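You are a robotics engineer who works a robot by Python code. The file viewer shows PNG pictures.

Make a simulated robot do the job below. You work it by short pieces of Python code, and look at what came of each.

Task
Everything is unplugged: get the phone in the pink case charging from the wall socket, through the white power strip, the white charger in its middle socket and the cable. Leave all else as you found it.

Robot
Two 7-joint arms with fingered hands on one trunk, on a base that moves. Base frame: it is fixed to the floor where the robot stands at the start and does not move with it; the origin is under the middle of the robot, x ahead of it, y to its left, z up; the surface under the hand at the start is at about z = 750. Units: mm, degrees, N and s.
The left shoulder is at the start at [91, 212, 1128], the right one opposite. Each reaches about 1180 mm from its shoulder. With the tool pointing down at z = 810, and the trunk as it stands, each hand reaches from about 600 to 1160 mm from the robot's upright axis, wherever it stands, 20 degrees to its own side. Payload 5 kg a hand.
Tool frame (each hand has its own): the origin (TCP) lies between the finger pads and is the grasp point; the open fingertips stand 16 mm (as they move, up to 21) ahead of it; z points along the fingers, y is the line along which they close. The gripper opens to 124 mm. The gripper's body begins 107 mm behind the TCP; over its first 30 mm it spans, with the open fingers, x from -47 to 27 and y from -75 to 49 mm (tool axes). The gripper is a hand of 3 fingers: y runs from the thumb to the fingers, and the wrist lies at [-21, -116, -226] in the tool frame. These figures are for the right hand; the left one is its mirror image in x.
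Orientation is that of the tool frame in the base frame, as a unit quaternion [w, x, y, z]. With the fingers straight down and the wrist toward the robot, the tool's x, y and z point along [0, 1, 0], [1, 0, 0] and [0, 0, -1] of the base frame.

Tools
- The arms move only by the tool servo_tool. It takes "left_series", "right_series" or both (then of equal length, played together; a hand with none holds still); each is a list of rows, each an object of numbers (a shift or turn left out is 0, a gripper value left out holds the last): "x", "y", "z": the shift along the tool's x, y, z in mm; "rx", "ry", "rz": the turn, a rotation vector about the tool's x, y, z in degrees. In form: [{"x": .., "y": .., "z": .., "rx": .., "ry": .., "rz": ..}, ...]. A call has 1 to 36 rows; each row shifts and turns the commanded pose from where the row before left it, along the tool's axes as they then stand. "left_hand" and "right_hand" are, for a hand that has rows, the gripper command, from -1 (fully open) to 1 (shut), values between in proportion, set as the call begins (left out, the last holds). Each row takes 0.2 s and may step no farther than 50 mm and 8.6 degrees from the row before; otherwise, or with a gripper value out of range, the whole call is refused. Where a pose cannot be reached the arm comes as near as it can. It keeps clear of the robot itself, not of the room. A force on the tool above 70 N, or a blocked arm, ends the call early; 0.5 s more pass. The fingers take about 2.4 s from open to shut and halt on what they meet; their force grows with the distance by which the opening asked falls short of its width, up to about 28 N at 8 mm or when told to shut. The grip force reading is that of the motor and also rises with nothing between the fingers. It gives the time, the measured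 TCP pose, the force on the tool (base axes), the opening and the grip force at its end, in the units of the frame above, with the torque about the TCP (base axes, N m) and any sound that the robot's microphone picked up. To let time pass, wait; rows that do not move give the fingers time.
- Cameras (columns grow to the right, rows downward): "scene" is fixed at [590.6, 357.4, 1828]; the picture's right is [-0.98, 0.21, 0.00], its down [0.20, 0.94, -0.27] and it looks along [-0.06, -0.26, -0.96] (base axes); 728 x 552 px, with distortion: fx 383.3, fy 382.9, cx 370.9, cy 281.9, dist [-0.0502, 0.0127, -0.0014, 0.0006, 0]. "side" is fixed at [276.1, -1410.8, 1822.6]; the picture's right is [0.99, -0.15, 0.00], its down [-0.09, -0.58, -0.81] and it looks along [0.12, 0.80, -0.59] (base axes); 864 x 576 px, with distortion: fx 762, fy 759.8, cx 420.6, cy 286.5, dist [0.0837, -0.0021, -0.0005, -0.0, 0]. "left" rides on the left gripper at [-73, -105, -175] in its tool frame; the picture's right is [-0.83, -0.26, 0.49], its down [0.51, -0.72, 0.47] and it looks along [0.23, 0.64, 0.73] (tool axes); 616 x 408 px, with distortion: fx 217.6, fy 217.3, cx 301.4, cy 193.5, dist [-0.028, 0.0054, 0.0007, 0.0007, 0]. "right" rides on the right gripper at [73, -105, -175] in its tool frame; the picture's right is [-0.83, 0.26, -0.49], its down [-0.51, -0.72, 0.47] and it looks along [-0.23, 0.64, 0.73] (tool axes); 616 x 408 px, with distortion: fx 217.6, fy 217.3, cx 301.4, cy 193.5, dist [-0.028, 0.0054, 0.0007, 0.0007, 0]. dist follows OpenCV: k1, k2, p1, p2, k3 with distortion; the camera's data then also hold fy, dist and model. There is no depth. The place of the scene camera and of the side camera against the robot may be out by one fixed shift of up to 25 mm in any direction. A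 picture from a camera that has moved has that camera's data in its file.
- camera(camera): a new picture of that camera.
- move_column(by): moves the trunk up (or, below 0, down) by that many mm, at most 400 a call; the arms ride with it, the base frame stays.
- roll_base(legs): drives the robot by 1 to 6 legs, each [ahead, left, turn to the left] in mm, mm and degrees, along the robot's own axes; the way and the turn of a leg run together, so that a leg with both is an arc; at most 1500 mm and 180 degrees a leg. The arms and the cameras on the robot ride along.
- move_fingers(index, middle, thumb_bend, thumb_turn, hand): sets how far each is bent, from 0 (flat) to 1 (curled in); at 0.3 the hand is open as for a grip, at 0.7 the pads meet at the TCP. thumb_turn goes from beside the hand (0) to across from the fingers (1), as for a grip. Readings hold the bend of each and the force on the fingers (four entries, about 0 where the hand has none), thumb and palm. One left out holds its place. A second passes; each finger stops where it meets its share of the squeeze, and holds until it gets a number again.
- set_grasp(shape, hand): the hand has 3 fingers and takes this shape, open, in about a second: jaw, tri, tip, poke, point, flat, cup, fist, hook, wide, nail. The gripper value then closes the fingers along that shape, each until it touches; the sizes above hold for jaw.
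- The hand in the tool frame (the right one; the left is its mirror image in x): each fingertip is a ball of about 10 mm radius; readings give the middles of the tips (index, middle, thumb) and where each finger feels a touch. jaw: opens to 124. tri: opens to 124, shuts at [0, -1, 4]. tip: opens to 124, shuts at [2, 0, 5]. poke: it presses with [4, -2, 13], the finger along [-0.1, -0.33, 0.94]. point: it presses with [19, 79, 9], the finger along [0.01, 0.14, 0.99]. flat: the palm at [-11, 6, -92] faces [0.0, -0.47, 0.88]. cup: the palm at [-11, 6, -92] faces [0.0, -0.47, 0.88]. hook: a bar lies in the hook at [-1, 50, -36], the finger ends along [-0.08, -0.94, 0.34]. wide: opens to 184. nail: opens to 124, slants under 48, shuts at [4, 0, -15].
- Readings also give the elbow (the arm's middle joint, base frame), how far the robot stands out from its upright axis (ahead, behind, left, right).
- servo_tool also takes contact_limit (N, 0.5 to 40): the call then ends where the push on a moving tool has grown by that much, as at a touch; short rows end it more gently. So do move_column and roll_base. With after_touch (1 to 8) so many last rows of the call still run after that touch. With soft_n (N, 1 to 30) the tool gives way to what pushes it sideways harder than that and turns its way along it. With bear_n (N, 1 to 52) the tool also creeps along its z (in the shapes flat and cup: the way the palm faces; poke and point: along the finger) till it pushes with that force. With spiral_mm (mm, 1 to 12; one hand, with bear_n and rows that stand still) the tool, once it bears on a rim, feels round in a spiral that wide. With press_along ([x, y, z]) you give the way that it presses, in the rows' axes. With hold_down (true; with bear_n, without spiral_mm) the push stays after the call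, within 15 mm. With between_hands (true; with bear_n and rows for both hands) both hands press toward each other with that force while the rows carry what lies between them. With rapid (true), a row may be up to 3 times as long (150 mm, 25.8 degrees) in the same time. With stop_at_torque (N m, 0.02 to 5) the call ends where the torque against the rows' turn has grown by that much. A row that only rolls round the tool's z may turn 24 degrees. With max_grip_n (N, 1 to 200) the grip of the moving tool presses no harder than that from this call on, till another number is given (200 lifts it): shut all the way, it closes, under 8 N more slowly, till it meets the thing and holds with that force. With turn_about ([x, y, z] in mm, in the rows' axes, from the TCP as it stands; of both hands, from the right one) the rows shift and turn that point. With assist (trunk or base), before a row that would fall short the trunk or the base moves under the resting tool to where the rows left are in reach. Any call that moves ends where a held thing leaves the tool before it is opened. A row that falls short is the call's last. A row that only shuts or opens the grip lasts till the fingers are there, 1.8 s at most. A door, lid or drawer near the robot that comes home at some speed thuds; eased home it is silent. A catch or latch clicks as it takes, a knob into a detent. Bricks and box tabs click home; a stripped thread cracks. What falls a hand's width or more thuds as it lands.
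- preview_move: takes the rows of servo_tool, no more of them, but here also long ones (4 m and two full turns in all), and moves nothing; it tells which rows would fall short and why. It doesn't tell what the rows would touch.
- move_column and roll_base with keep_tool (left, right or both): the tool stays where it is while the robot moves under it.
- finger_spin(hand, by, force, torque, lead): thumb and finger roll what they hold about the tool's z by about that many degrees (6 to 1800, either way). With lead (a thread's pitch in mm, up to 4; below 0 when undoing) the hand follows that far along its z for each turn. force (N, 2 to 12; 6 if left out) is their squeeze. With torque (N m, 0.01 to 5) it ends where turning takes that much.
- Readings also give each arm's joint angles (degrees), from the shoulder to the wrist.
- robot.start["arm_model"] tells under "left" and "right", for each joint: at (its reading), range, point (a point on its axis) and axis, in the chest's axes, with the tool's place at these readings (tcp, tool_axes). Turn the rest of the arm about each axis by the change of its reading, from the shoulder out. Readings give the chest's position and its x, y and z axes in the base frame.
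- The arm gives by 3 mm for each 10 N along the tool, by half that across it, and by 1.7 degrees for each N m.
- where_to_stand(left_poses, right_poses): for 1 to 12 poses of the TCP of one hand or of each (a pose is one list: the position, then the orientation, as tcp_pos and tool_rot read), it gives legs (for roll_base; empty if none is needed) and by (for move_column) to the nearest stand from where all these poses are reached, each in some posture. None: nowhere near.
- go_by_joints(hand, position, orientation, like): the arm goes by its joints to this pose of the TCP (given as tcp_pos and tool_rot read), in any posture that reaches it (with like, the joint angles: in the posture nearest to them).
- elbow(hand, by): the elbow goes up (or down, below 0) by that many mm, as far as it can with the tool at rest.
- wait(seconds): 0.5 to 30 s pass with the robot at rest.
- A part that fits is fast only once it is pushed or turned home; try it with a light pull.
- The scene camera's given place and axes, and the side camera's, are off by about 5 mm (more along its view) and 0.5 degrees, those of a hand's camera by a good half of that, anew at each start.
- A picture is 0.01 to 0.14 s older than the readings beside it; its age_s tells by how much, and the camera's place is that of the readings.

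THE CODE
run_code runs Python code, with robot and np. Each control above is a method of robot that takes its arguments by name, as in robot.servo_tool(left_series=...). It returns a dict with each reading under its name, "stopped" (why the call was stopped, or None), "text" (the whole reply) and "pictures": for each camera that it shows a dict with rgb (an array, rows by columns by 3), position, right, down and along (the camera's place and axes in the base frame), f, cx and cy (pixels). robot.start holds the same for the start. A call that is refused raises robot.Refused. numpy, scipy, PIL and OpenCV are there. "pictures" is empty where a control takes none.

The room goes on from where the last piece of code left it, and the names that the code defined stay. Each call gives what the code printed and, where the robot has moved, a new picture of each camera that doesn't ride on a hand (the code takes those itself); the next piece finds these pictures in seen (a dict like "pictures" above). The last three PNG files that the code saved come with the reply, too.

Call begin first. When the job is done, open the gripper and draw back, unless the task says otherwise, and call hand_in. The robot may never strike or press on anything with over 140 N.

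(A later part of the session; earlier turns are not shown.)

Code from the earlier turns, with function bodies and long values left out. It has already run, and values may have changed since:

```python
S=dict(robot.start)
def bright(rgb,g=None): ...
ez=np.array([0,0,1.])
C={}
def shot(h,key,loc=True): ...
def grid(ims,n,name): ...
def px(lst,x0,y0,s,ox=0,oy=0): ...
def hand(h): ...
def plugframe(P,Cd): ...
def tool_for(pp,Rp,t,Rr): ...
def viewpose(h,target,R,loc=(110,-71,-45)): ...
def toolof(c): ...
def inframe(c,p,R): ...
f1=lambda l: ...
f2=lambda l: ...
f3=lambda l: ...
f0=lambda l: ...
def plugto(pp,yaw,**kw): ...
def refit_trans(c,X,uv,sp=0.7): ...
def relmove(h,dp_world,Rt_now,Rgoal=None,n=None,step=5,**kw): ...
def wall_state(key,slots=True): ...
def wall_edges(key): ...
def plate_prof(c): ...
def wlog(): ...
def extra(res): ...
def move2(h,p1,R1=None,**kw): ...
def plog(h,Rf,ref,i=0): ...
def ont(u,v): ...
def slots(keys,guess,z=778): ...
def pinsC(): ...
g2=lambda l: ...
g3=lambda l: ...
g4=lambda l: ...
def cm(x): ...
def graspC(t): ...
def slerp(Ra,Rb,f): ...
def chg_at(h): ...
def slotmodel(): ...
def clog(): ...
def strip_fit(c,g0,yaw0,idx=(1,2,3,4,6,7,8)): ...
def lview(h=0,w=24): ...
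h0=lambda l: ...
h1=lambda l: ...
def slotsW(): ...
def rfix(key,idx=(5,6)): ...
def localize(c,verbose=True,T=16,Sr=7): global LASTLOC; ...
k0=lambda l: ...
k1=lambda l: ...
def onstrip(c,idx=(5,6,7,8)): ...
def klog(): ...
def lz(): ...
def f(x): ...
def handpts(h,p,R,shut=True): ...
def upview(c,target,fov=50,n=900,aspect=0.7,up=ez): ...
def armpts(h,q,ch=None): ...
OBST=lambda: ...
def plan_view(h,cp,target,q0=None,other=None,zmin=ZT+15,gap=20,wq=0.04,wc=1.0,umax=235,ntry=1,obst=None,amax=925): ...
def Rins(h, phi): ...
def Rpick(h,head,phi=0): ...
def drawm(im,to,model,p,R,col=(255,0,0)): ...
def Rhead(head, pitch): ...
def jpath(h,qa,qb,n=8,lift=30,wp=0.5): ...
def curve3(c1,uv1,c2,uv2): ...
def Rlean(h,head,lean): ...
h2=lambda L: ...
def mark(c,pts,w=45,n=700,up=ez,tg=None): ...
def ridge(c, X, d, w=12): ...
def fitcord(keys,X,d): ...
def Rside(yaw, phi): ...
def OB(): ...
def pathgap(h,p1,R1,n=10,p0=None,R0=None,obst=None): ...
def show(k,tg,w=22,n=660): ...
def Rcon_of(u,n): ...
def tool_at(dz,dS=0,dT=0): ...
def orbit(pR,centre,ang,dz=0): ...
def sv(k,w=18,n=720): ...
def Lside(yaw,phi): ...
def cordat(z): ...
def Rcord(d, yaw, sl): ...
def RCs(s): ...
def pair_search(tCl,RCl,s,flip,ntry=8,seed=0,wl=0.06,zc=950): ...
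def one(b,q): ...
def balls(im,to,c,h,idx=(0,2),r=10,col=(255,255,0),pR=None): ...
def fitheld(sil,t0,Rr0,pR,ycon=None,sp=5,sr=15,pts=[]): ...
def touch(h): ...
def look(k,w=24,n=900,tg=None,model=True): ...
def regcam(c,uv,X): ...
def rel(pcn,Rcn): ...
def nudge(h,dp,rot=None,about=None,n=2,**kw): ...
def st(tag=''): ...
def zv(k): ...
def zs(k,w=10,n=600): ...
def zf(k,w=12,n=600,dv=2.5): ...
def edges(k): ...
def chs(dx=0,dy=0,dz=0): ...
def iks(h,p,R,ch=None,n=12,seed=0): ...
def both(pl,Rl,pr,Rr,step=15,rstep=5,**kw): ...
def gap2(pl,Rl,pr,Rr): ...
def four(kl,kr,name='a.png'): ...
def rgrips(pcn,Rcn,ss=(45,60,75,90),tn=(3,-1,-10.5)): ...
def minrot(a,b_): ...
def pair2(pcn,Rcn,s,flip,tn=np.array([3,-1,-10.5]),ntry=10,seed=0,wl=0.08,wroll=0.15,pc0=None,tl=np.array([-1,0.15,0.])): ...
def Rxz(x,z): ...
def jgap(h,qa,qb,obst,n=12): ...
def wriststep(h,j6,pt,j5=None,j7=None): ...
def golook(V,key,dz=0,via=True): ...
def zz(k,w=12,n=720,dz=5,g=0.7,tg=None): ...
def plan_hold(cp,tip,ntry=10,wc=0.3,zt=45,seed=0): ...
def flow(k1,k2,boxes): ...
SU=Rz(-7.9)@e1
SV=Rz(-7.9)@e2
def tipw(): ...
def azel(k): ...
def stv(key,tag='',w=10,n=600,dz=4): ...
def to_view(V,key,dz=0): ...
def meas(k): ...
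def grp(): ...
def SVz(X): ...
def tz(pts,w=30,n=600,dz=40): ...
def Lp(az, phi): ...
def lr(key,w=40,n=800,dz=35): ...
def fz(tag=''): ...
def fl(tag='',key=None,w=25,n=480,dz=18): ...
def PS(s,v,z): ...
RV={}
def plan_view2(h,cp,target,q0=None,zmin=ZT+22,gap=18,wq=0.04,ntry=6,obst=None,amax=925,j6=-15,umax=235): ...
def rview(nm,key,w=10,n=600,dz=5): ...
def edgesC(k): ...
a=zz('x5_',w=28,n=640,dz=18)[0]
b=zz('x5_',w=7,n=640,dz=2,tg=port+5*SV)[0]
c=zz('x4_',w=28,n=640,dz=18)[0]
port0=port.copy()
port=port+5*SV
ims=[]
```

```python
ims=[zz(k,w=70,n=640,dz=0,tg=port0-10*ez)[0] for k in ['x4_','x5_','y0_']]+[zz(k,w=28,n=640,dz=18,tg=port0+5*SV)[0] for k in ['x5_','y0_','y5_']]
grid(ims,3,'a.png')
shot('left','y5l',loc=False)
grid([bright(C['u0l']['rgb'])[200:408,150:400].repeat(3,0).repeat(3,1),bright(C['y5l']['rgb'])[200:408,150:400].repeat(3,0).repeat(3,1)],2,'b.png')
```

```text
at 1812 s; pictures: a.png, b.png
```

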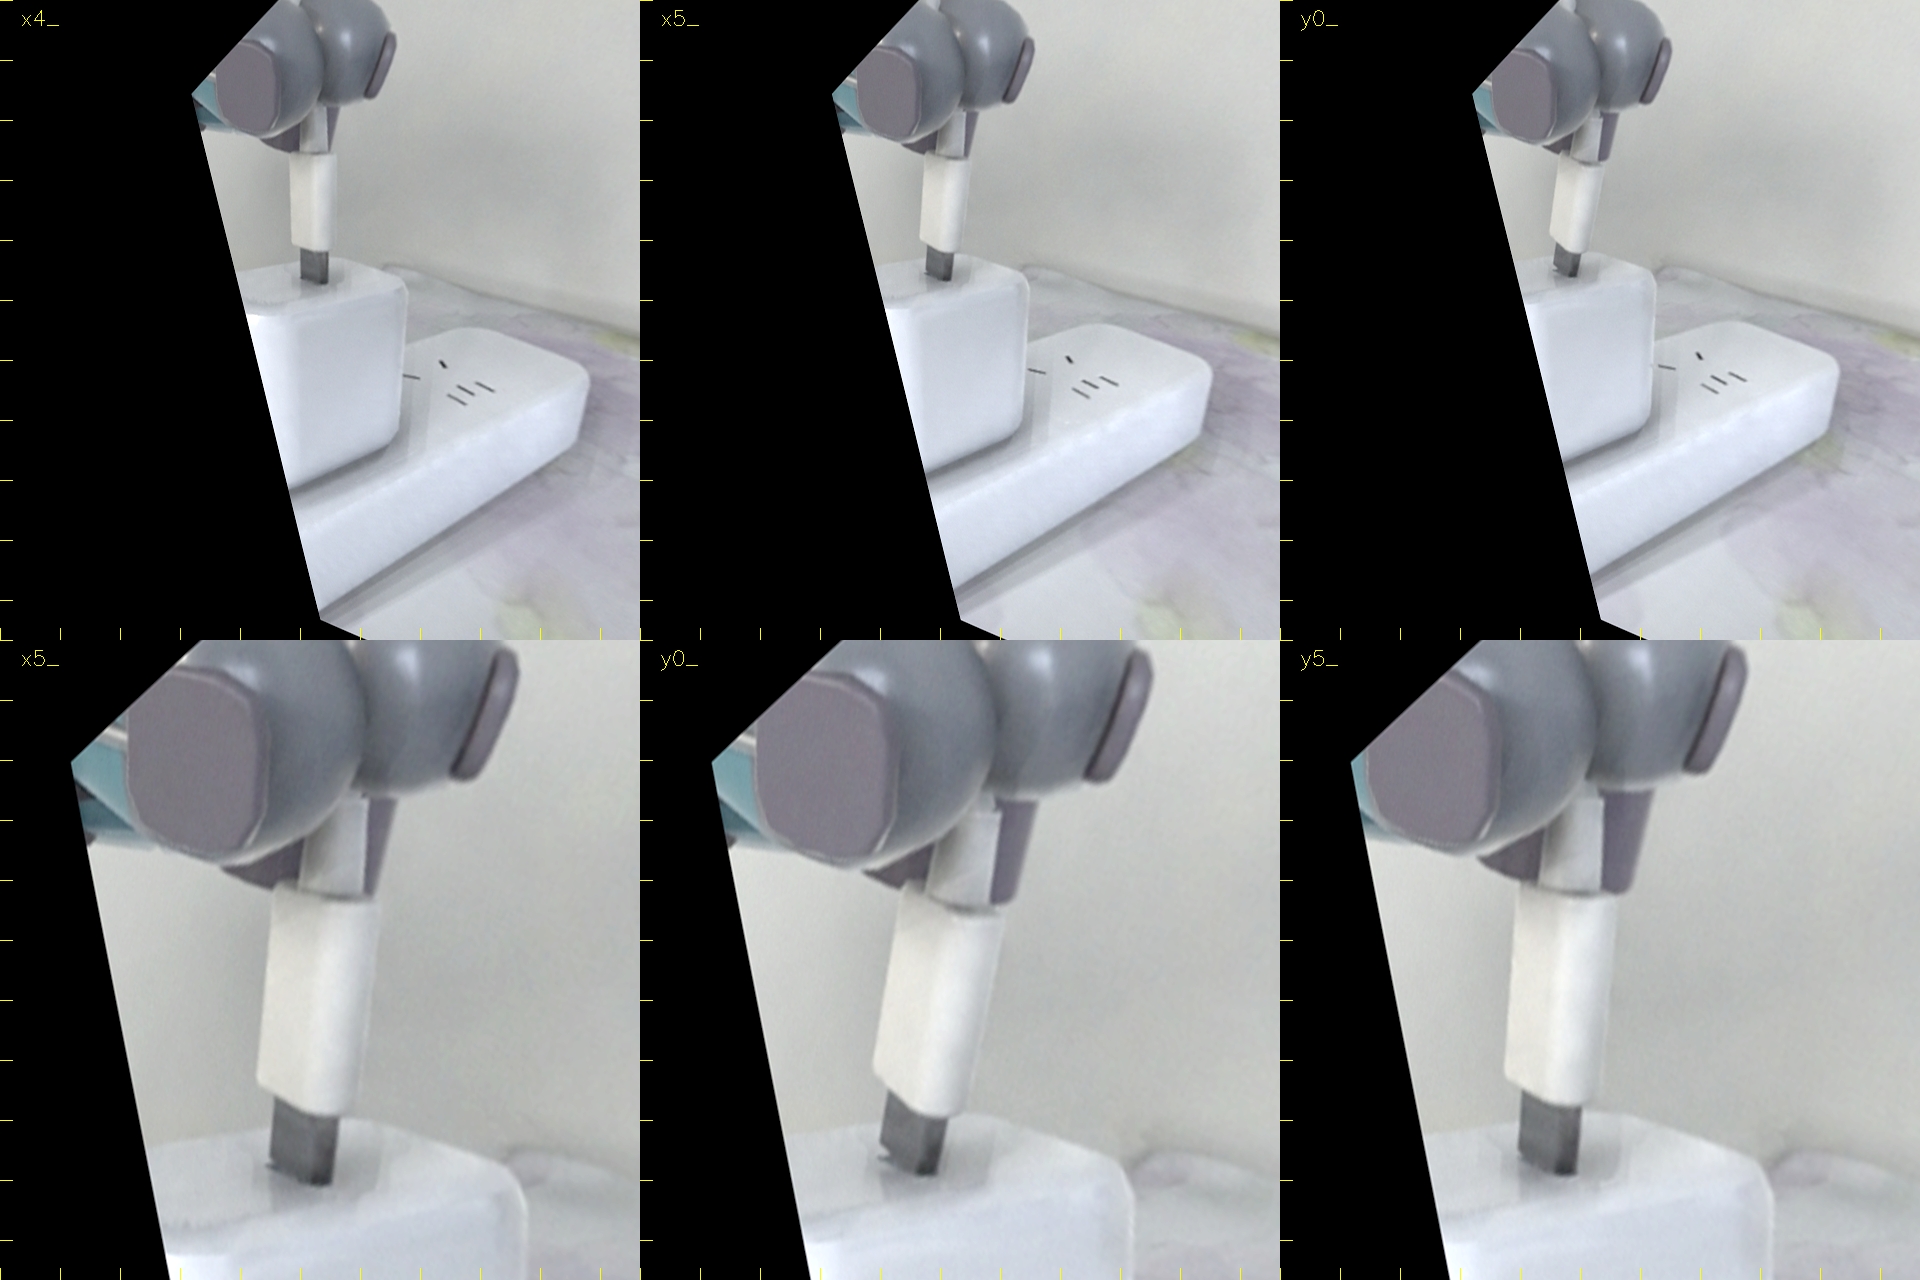

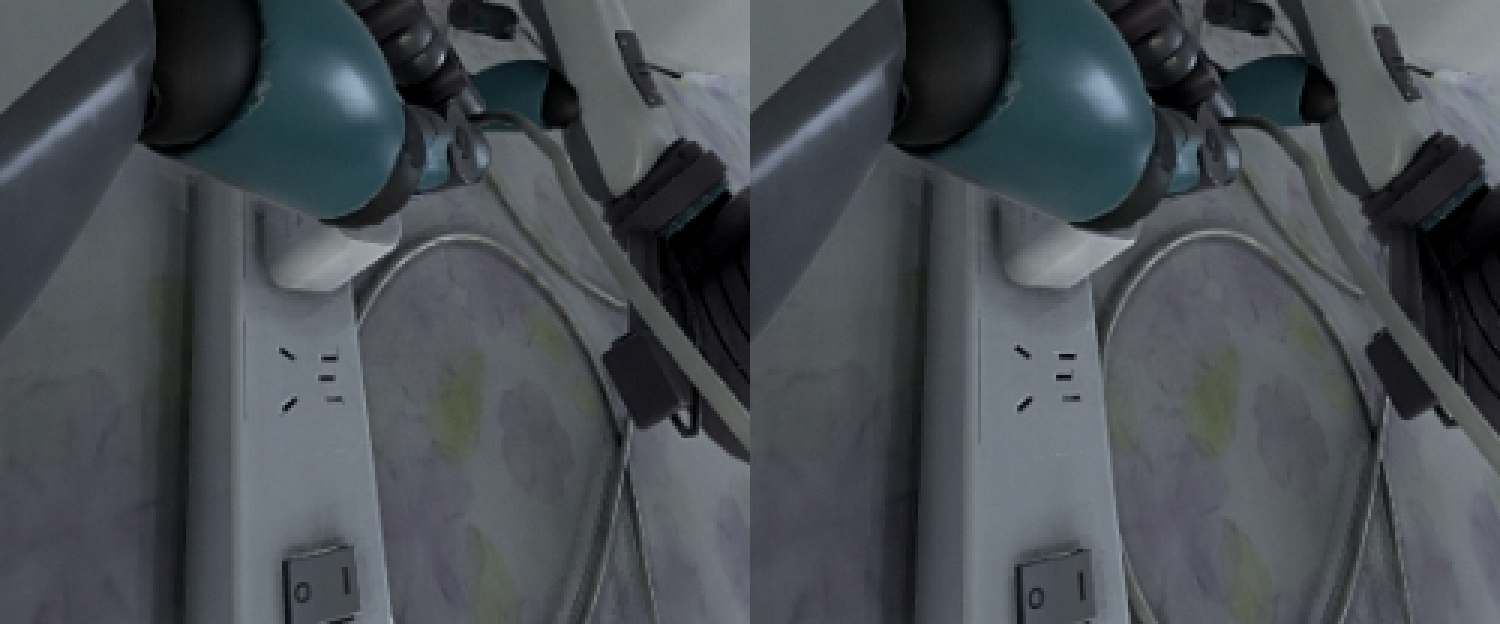

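```python
port=port0+10.5*SV
ims=[zz('y5_',w=9,n=600,dz=3)[0]]
for i,d in enumerate([-2*ez,-2*ez+1*SV,1*SV-0.5*ez,1*SV-0.5*ez,1*SV-0.5*ez]):
    nudge('left',d); ims.append(fl('C','z%d_'%i,w=9,n=600,dz=3))
grid(ims,3,'a.png')
```

```text
C F S 0.0 V -0.4 z 2.1 at [-2.   1.8 40.6] [] [-3.8, 3.9, 4.7] [0.3, -9.8, 3.7] []
C F S 0.1 V 0.0 z 3.8 at [-2.5  1.8 39.8] [] [-6.1, 3.1, 5.1] [-1.4, -9.4, 3.2] []
C F S 0.4 V -0.5 z 4.4 at [-3.1  3.3 38.6] [] [-6.1, 3.1, 5.1] [-1.4, -9.4, 3.2] []
C F S -0.2 V -1.0 z 5.1 at [-2.8  3.6 38.9] [] [-6.1, 3.1, 5.1] [-1.4, -9.4, 3.2] []
C F S 0.4 V 0.0 z 5.3 at [-3.1  5.4 37.2] [] [-6.1, 3.1, 5.1] [-1.4, -9.4, 3.2] []
at 1821 s; pictures: scene, side, a.png
```

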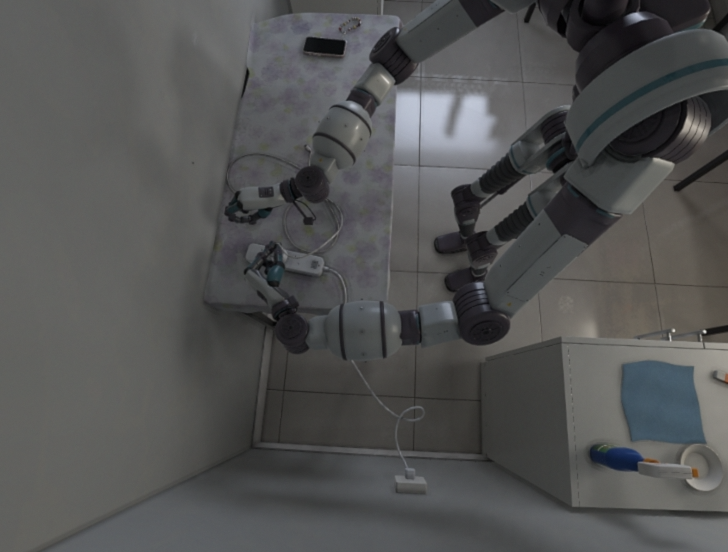

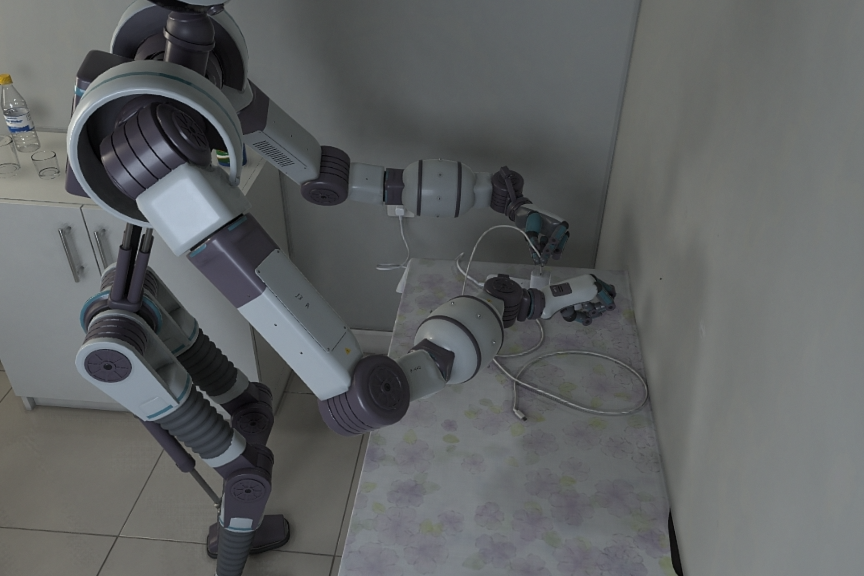

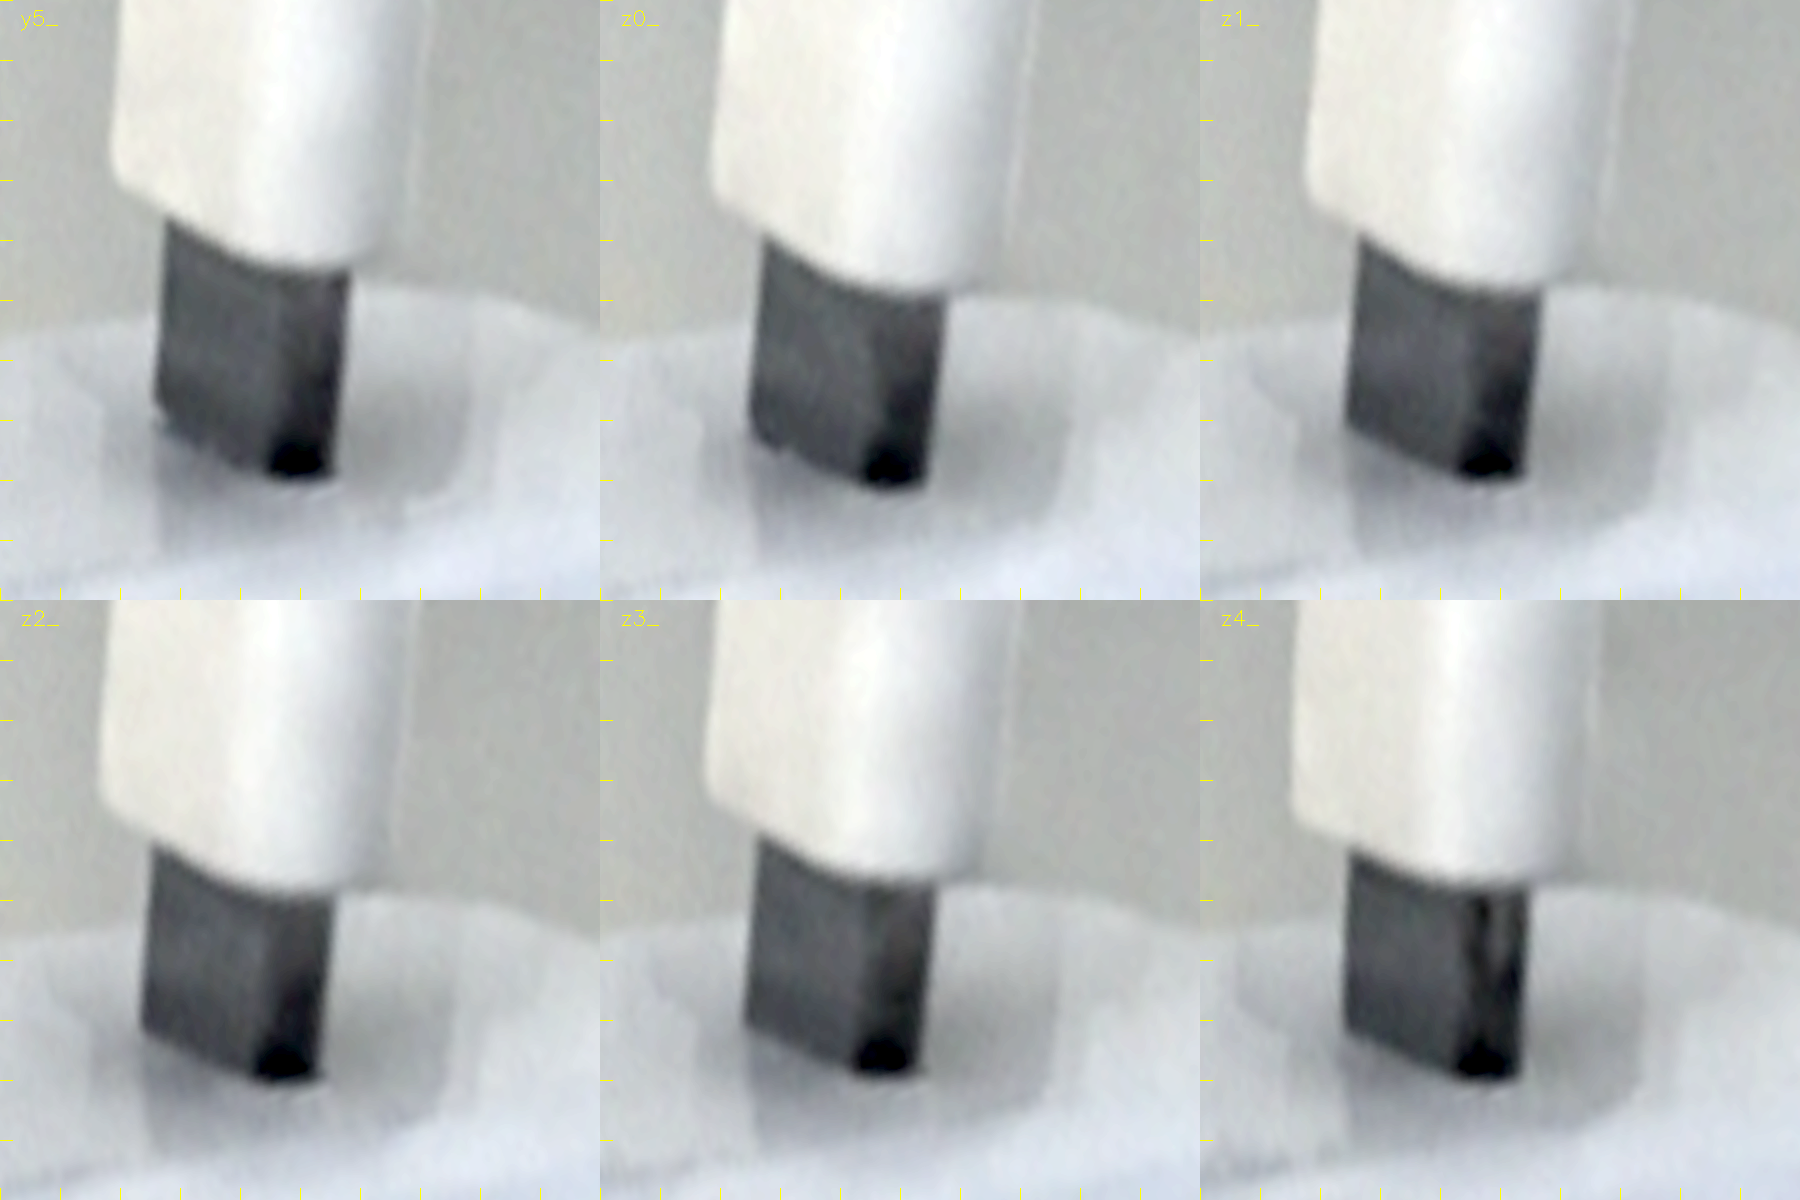

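```python
ims=[]
for i,d in enumerate([1.2*SV-0.5*ez,-1.5*ez,-1.5*ez,-1.5*ez,-1.5*ez,-1.5*ez]):
    nudge('left',d); ims.append(fl('C','A%d_'%i,w=9,n=600,dz=3))
    if S['left_mean force'][2]>14 or S['left_mean force'][2]<1: break
grid(ims,3,'a.png')
```

```text
C F S 0.3 V 0.1 z 6.2 at [-2.5  5.9 38. ] [] [-6.1, 3.1, 5.1] [-1.4, -9.4, 3.2] []
C F S 0.4 V 0.7 z 7.9 at [-2.3  7.7 36.2] [] [-6.1, 3.1, 5.1] [-1.4, -9.4, 3.2] []
C F S 0.7 V 0.5 z 8.4 at [-2.   7.4 35.7] [] [-6.1, 3.1, 5.1] [-1.4, -9.4, 3.2] []
C F S 1.2 V 0.6 z 10.9 at [-0.9  7.1 35.7] [] [-6.0, 2.9, 4.9] [-1.4, -9.4, 3.2] []
C F S 0.9 V 0.4 z 12.3 at [-0.8  7.6 34.8] ['left_touch: [[-1.1, 0.9, 4.5], -, -]'] [-6.0, 2.9, 4.9] [-1.4, -9.4, 3.2] []
C F S 1.2 V 0.9 z 14.7 at [-2.   7.7 35.7] ['left_touch: [[-0.6, 2.4, 3.9], -, -]'] [-6.0, 2.9, 4.9] [-1.4, -9.4, 3.2] []
at 1831 s; pictures: scene, side, a.png
```

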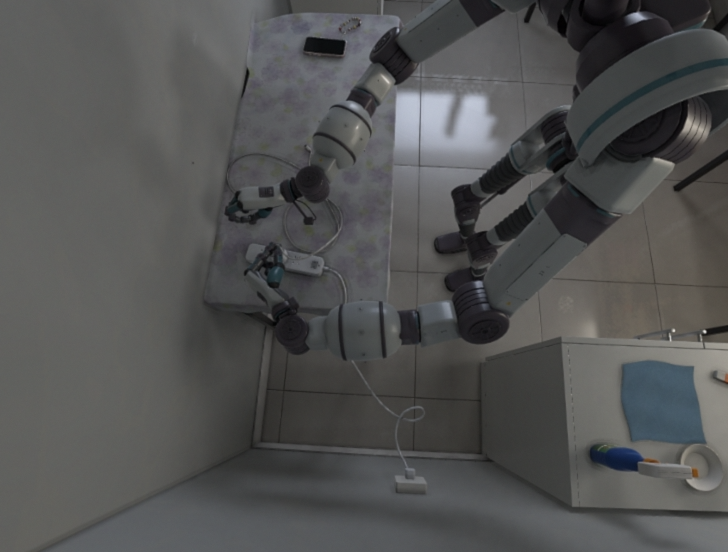

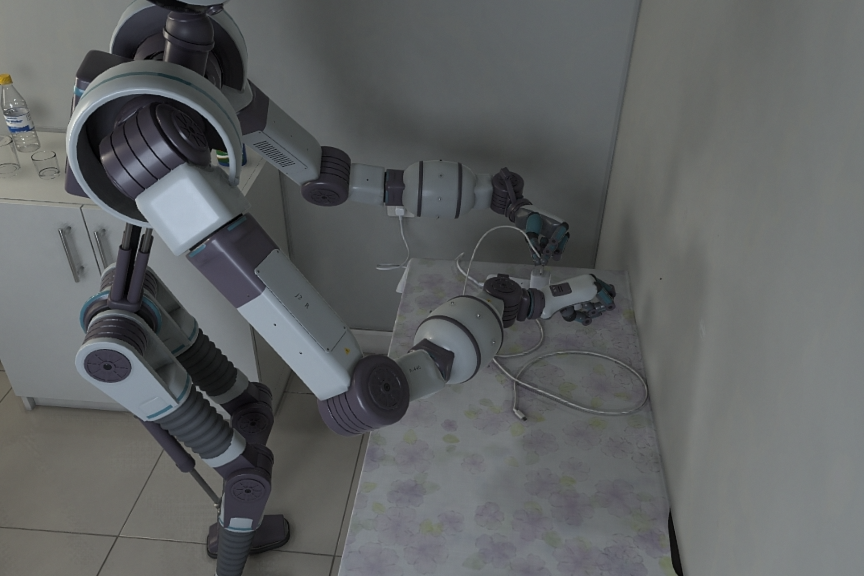

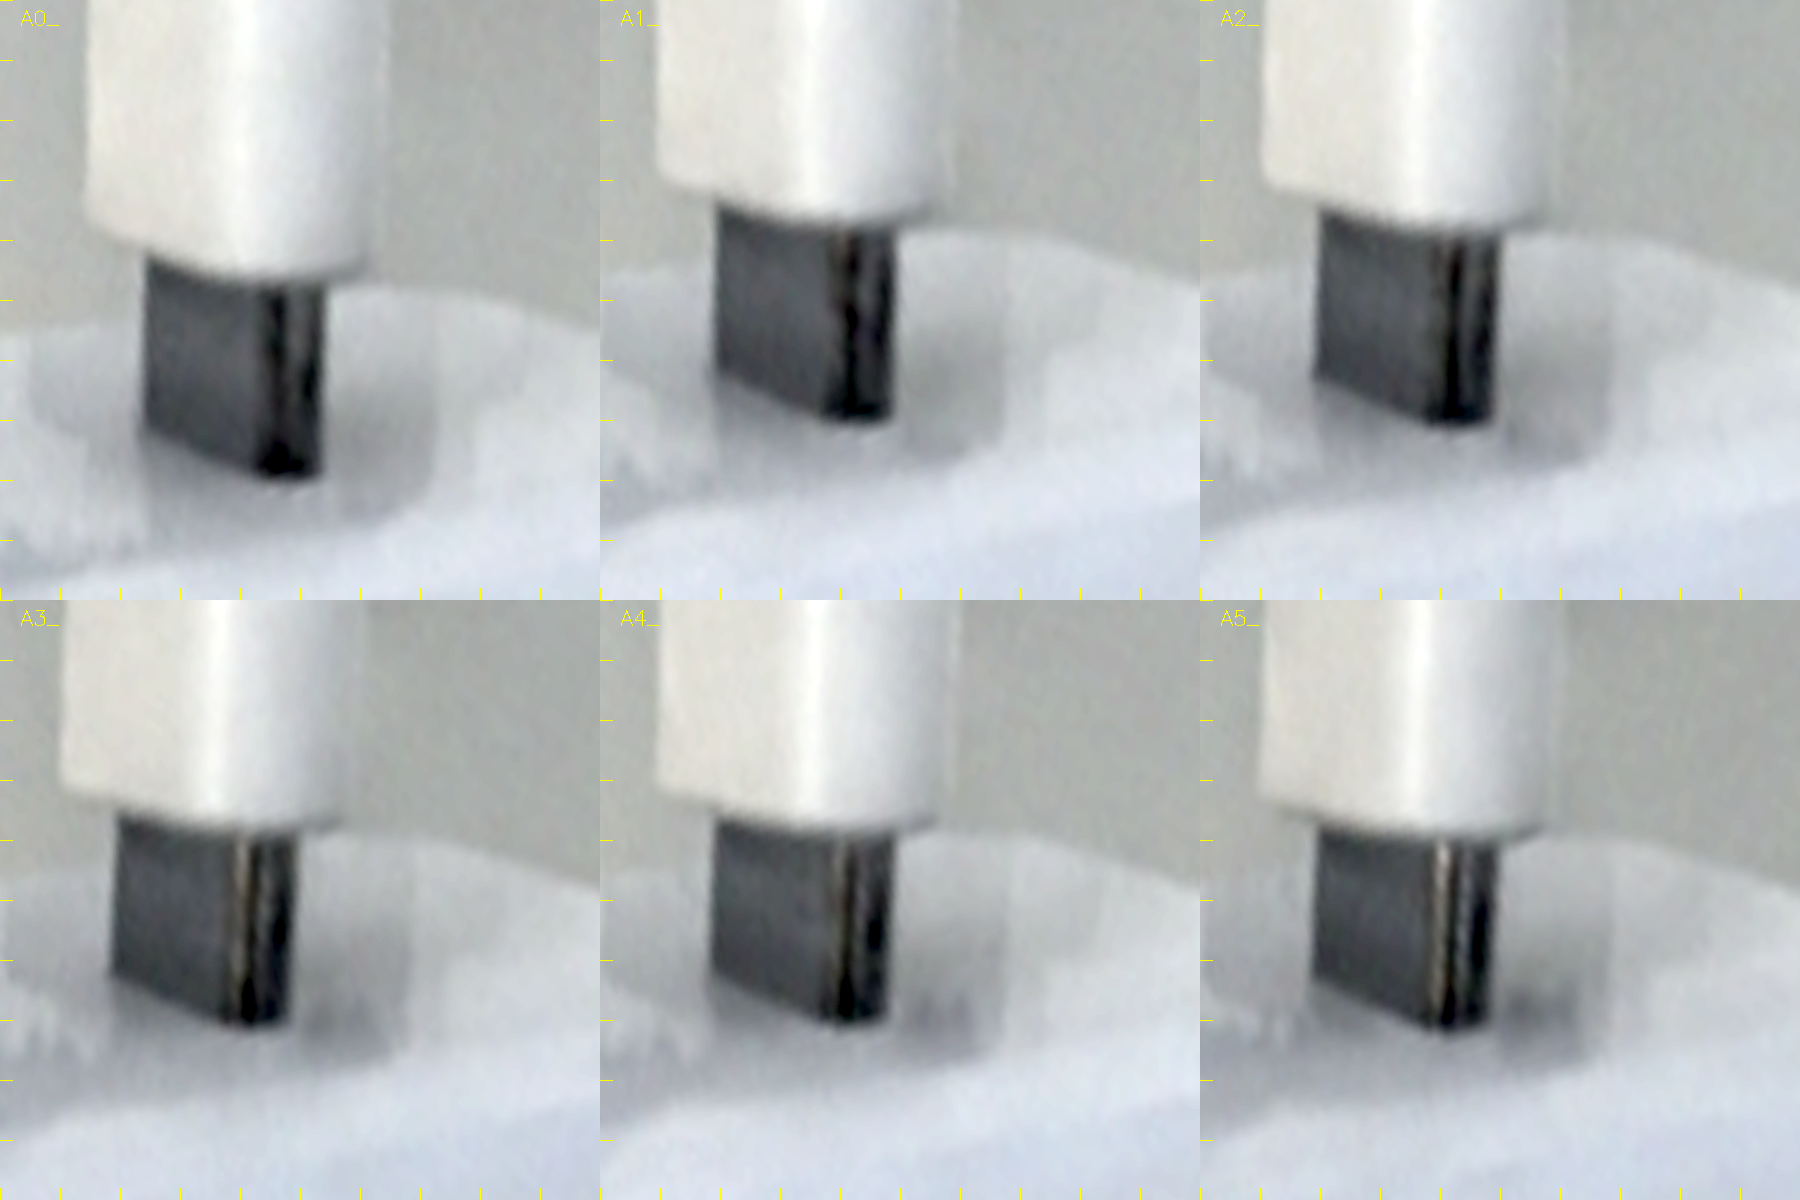

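```python
c=zz('A5_',w=28,n=640,dz=18)[0]
RV['A']=(RV['A'][0]+4*SV,RV['A'][1]); pathgap('right',*RV['A'])
a=rview('A','B0',w=9,n=640,dz=3); b=zz('B0',w=28,n=640,dz=18)[0]; grid([c,b,a],3,'a.png')
```

```text
path gap 27 zmin 772 amax 926 rot 70
A F S 0.9 V 1.1 z 13.3 at [-2.2  7.8 35.2] ['left_touch: [[0.5, 1.5, 4.0], -, -]'] [-6.0, 2.9, 4.9] [-1.4, -9.4, 3.2] []
B0 d 110 az 179.6 el 15.2
[ 73.  25. -79.  74. -77. -15.  91.] [-0.06, 0.09, 0.0]
at 1835 s; pictures: scene, side, a.png
```

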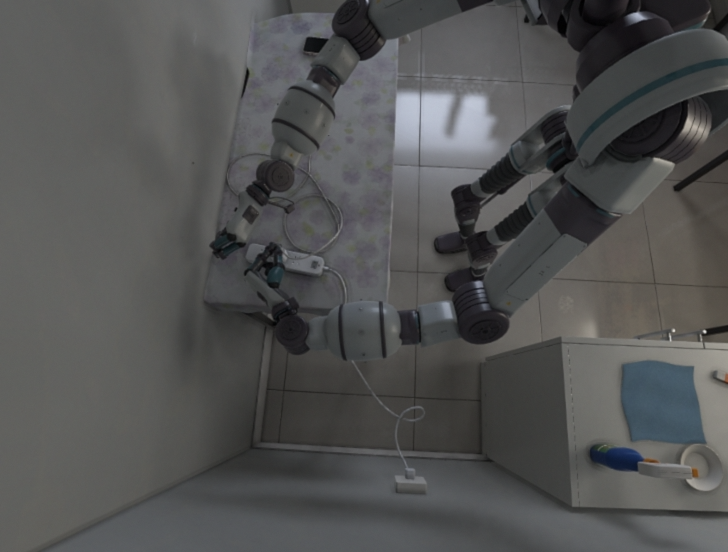

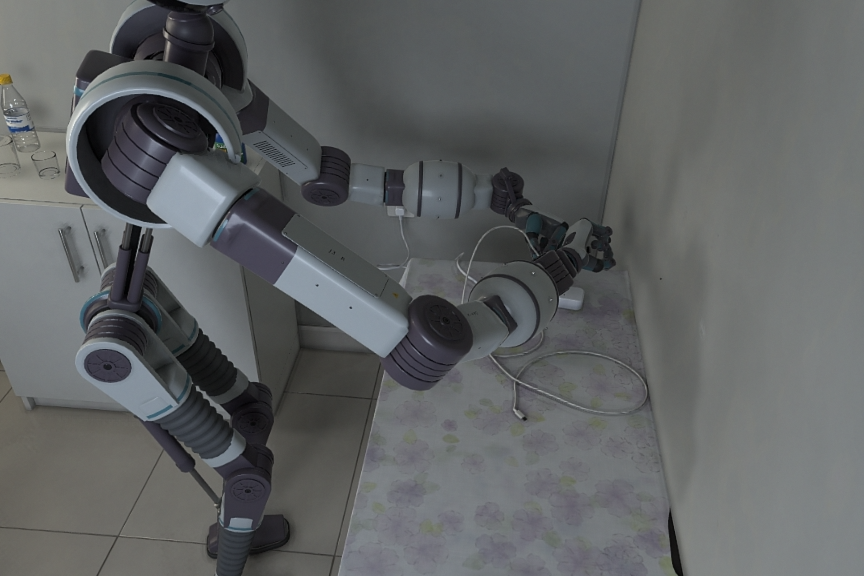

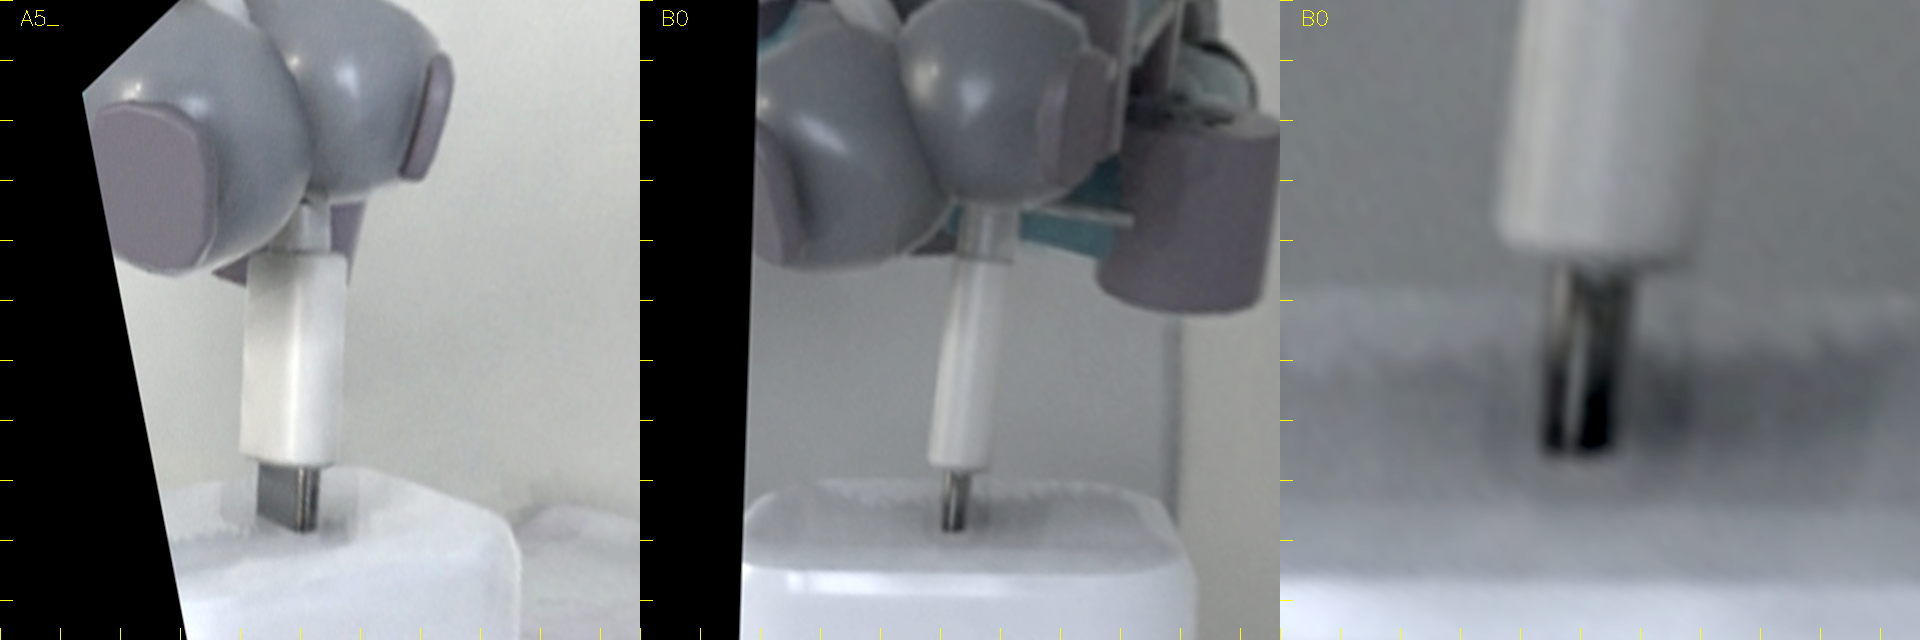

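```python
ims=[]
for i in range(3):
    nudge('left',-1.3*SU-1.1*SV); ims.append(fl('A','B%d'%(i+1),w=22,n=640,dz=14))
    if S['left_mean force'][2]<8: break
grid(ims,3,'a.png')
```

```text
A F S 0.9 V 1.3 z 12.7 at [-3.6  7.4 34.1] ['left_touch: [[-0.1, 1.6, 3.7], -, -]'] [-6.0, 2.9, 4.9] [-1.4, -9.4, 3.2] []
A F S 1.0 V 0.7 z 12.9 at [-3.7  5.7 34.8] ['left_touch: [[-0.1, 1.9, 3.9], -, -]'] [-6.0, 2.9, 4.9] [-1.4, -9.4, 3.2] []
A F S -0.0 V -0.1 z 13.0 at [-7.6  4.1 33.7] ['left_touch: [[-0.2, 1.8, 2.7], -, -]'] [-6.0, 2.9, 4.9] [-1.4, -9.4, 3.2] []
at 1840 s; pictures: scene, side, a.png
```

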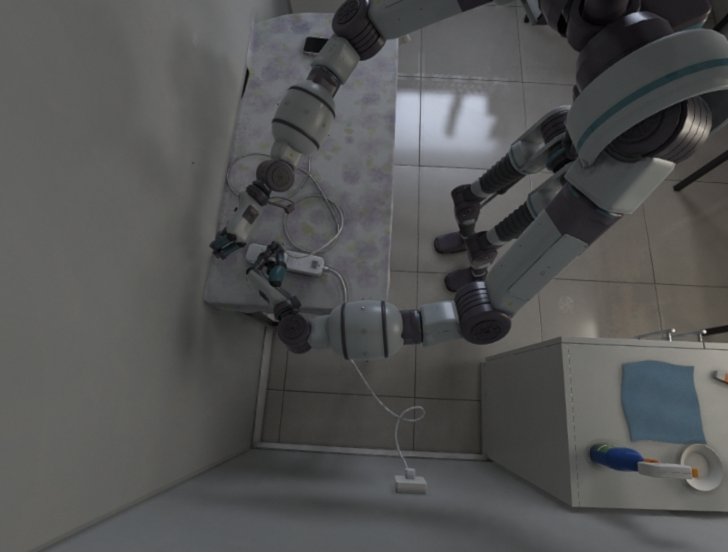

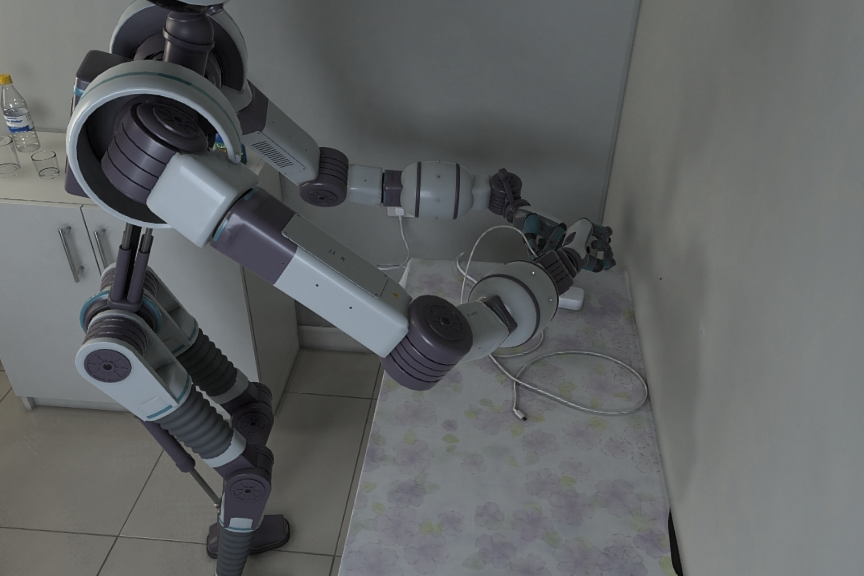

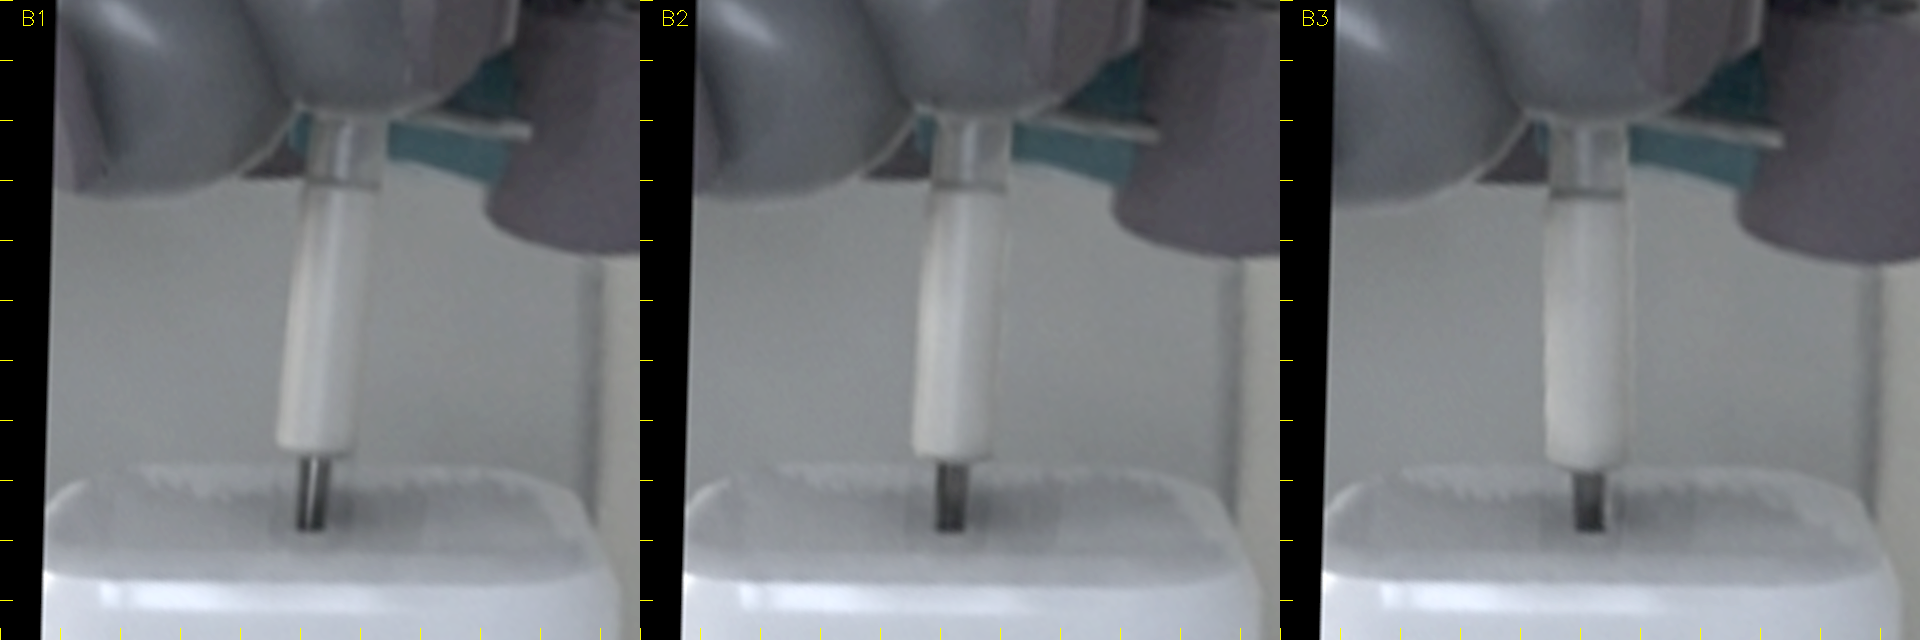

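```python
ims=[]
for i in range(6):
    nudge('left',-1.5*ez+(0.4*SU if i==0 else 0)); ims.append(fl('A','B%d'%(i+4),w=22,n=640,dz=14))
    if S['left_mean force'][2]<3 or S['left_mean force'][2]>18.5: break
grid(ims,3,'a.png')
```

```text
A F S 0.2 V 0.7 z 15.5 at [-6.4  3.1 31.3] ['left_touch: [[0.2, 2.2, 2.9], -, -]'] [-6.0, 2.9, 4.9] [-1.4, -9.4, 3.2] []
A F S 0.3 V 0.8 z 17.2 at [-3.8  3.8 30.9] ['left_touch: [[0.3, 2.8, 2.5], -, -]'] [-6.0, 2.9, 4.9] [-1.4, -9.4, 3.2] []
A F S -0.1 V 1.0 z 18.1 at [-5.6  4.2 30.3] ['left_touch: [[0.4, 2.0, 2.1], -, -]'] [-6.0, 2.9, 4.9] [-1.2, -10.0, 3.9] []
A F S 0.5 V 0.2 z 21.3 at [-5.3  4.2 31.6] ['left_touch: [[-0.3, 0.9, 1.2], -, -]'] [-6.0, 2.9, 4.9] [-1.2, -10.0, 3.9] []
at 1847 s; pictures: scene, side, a.png
```

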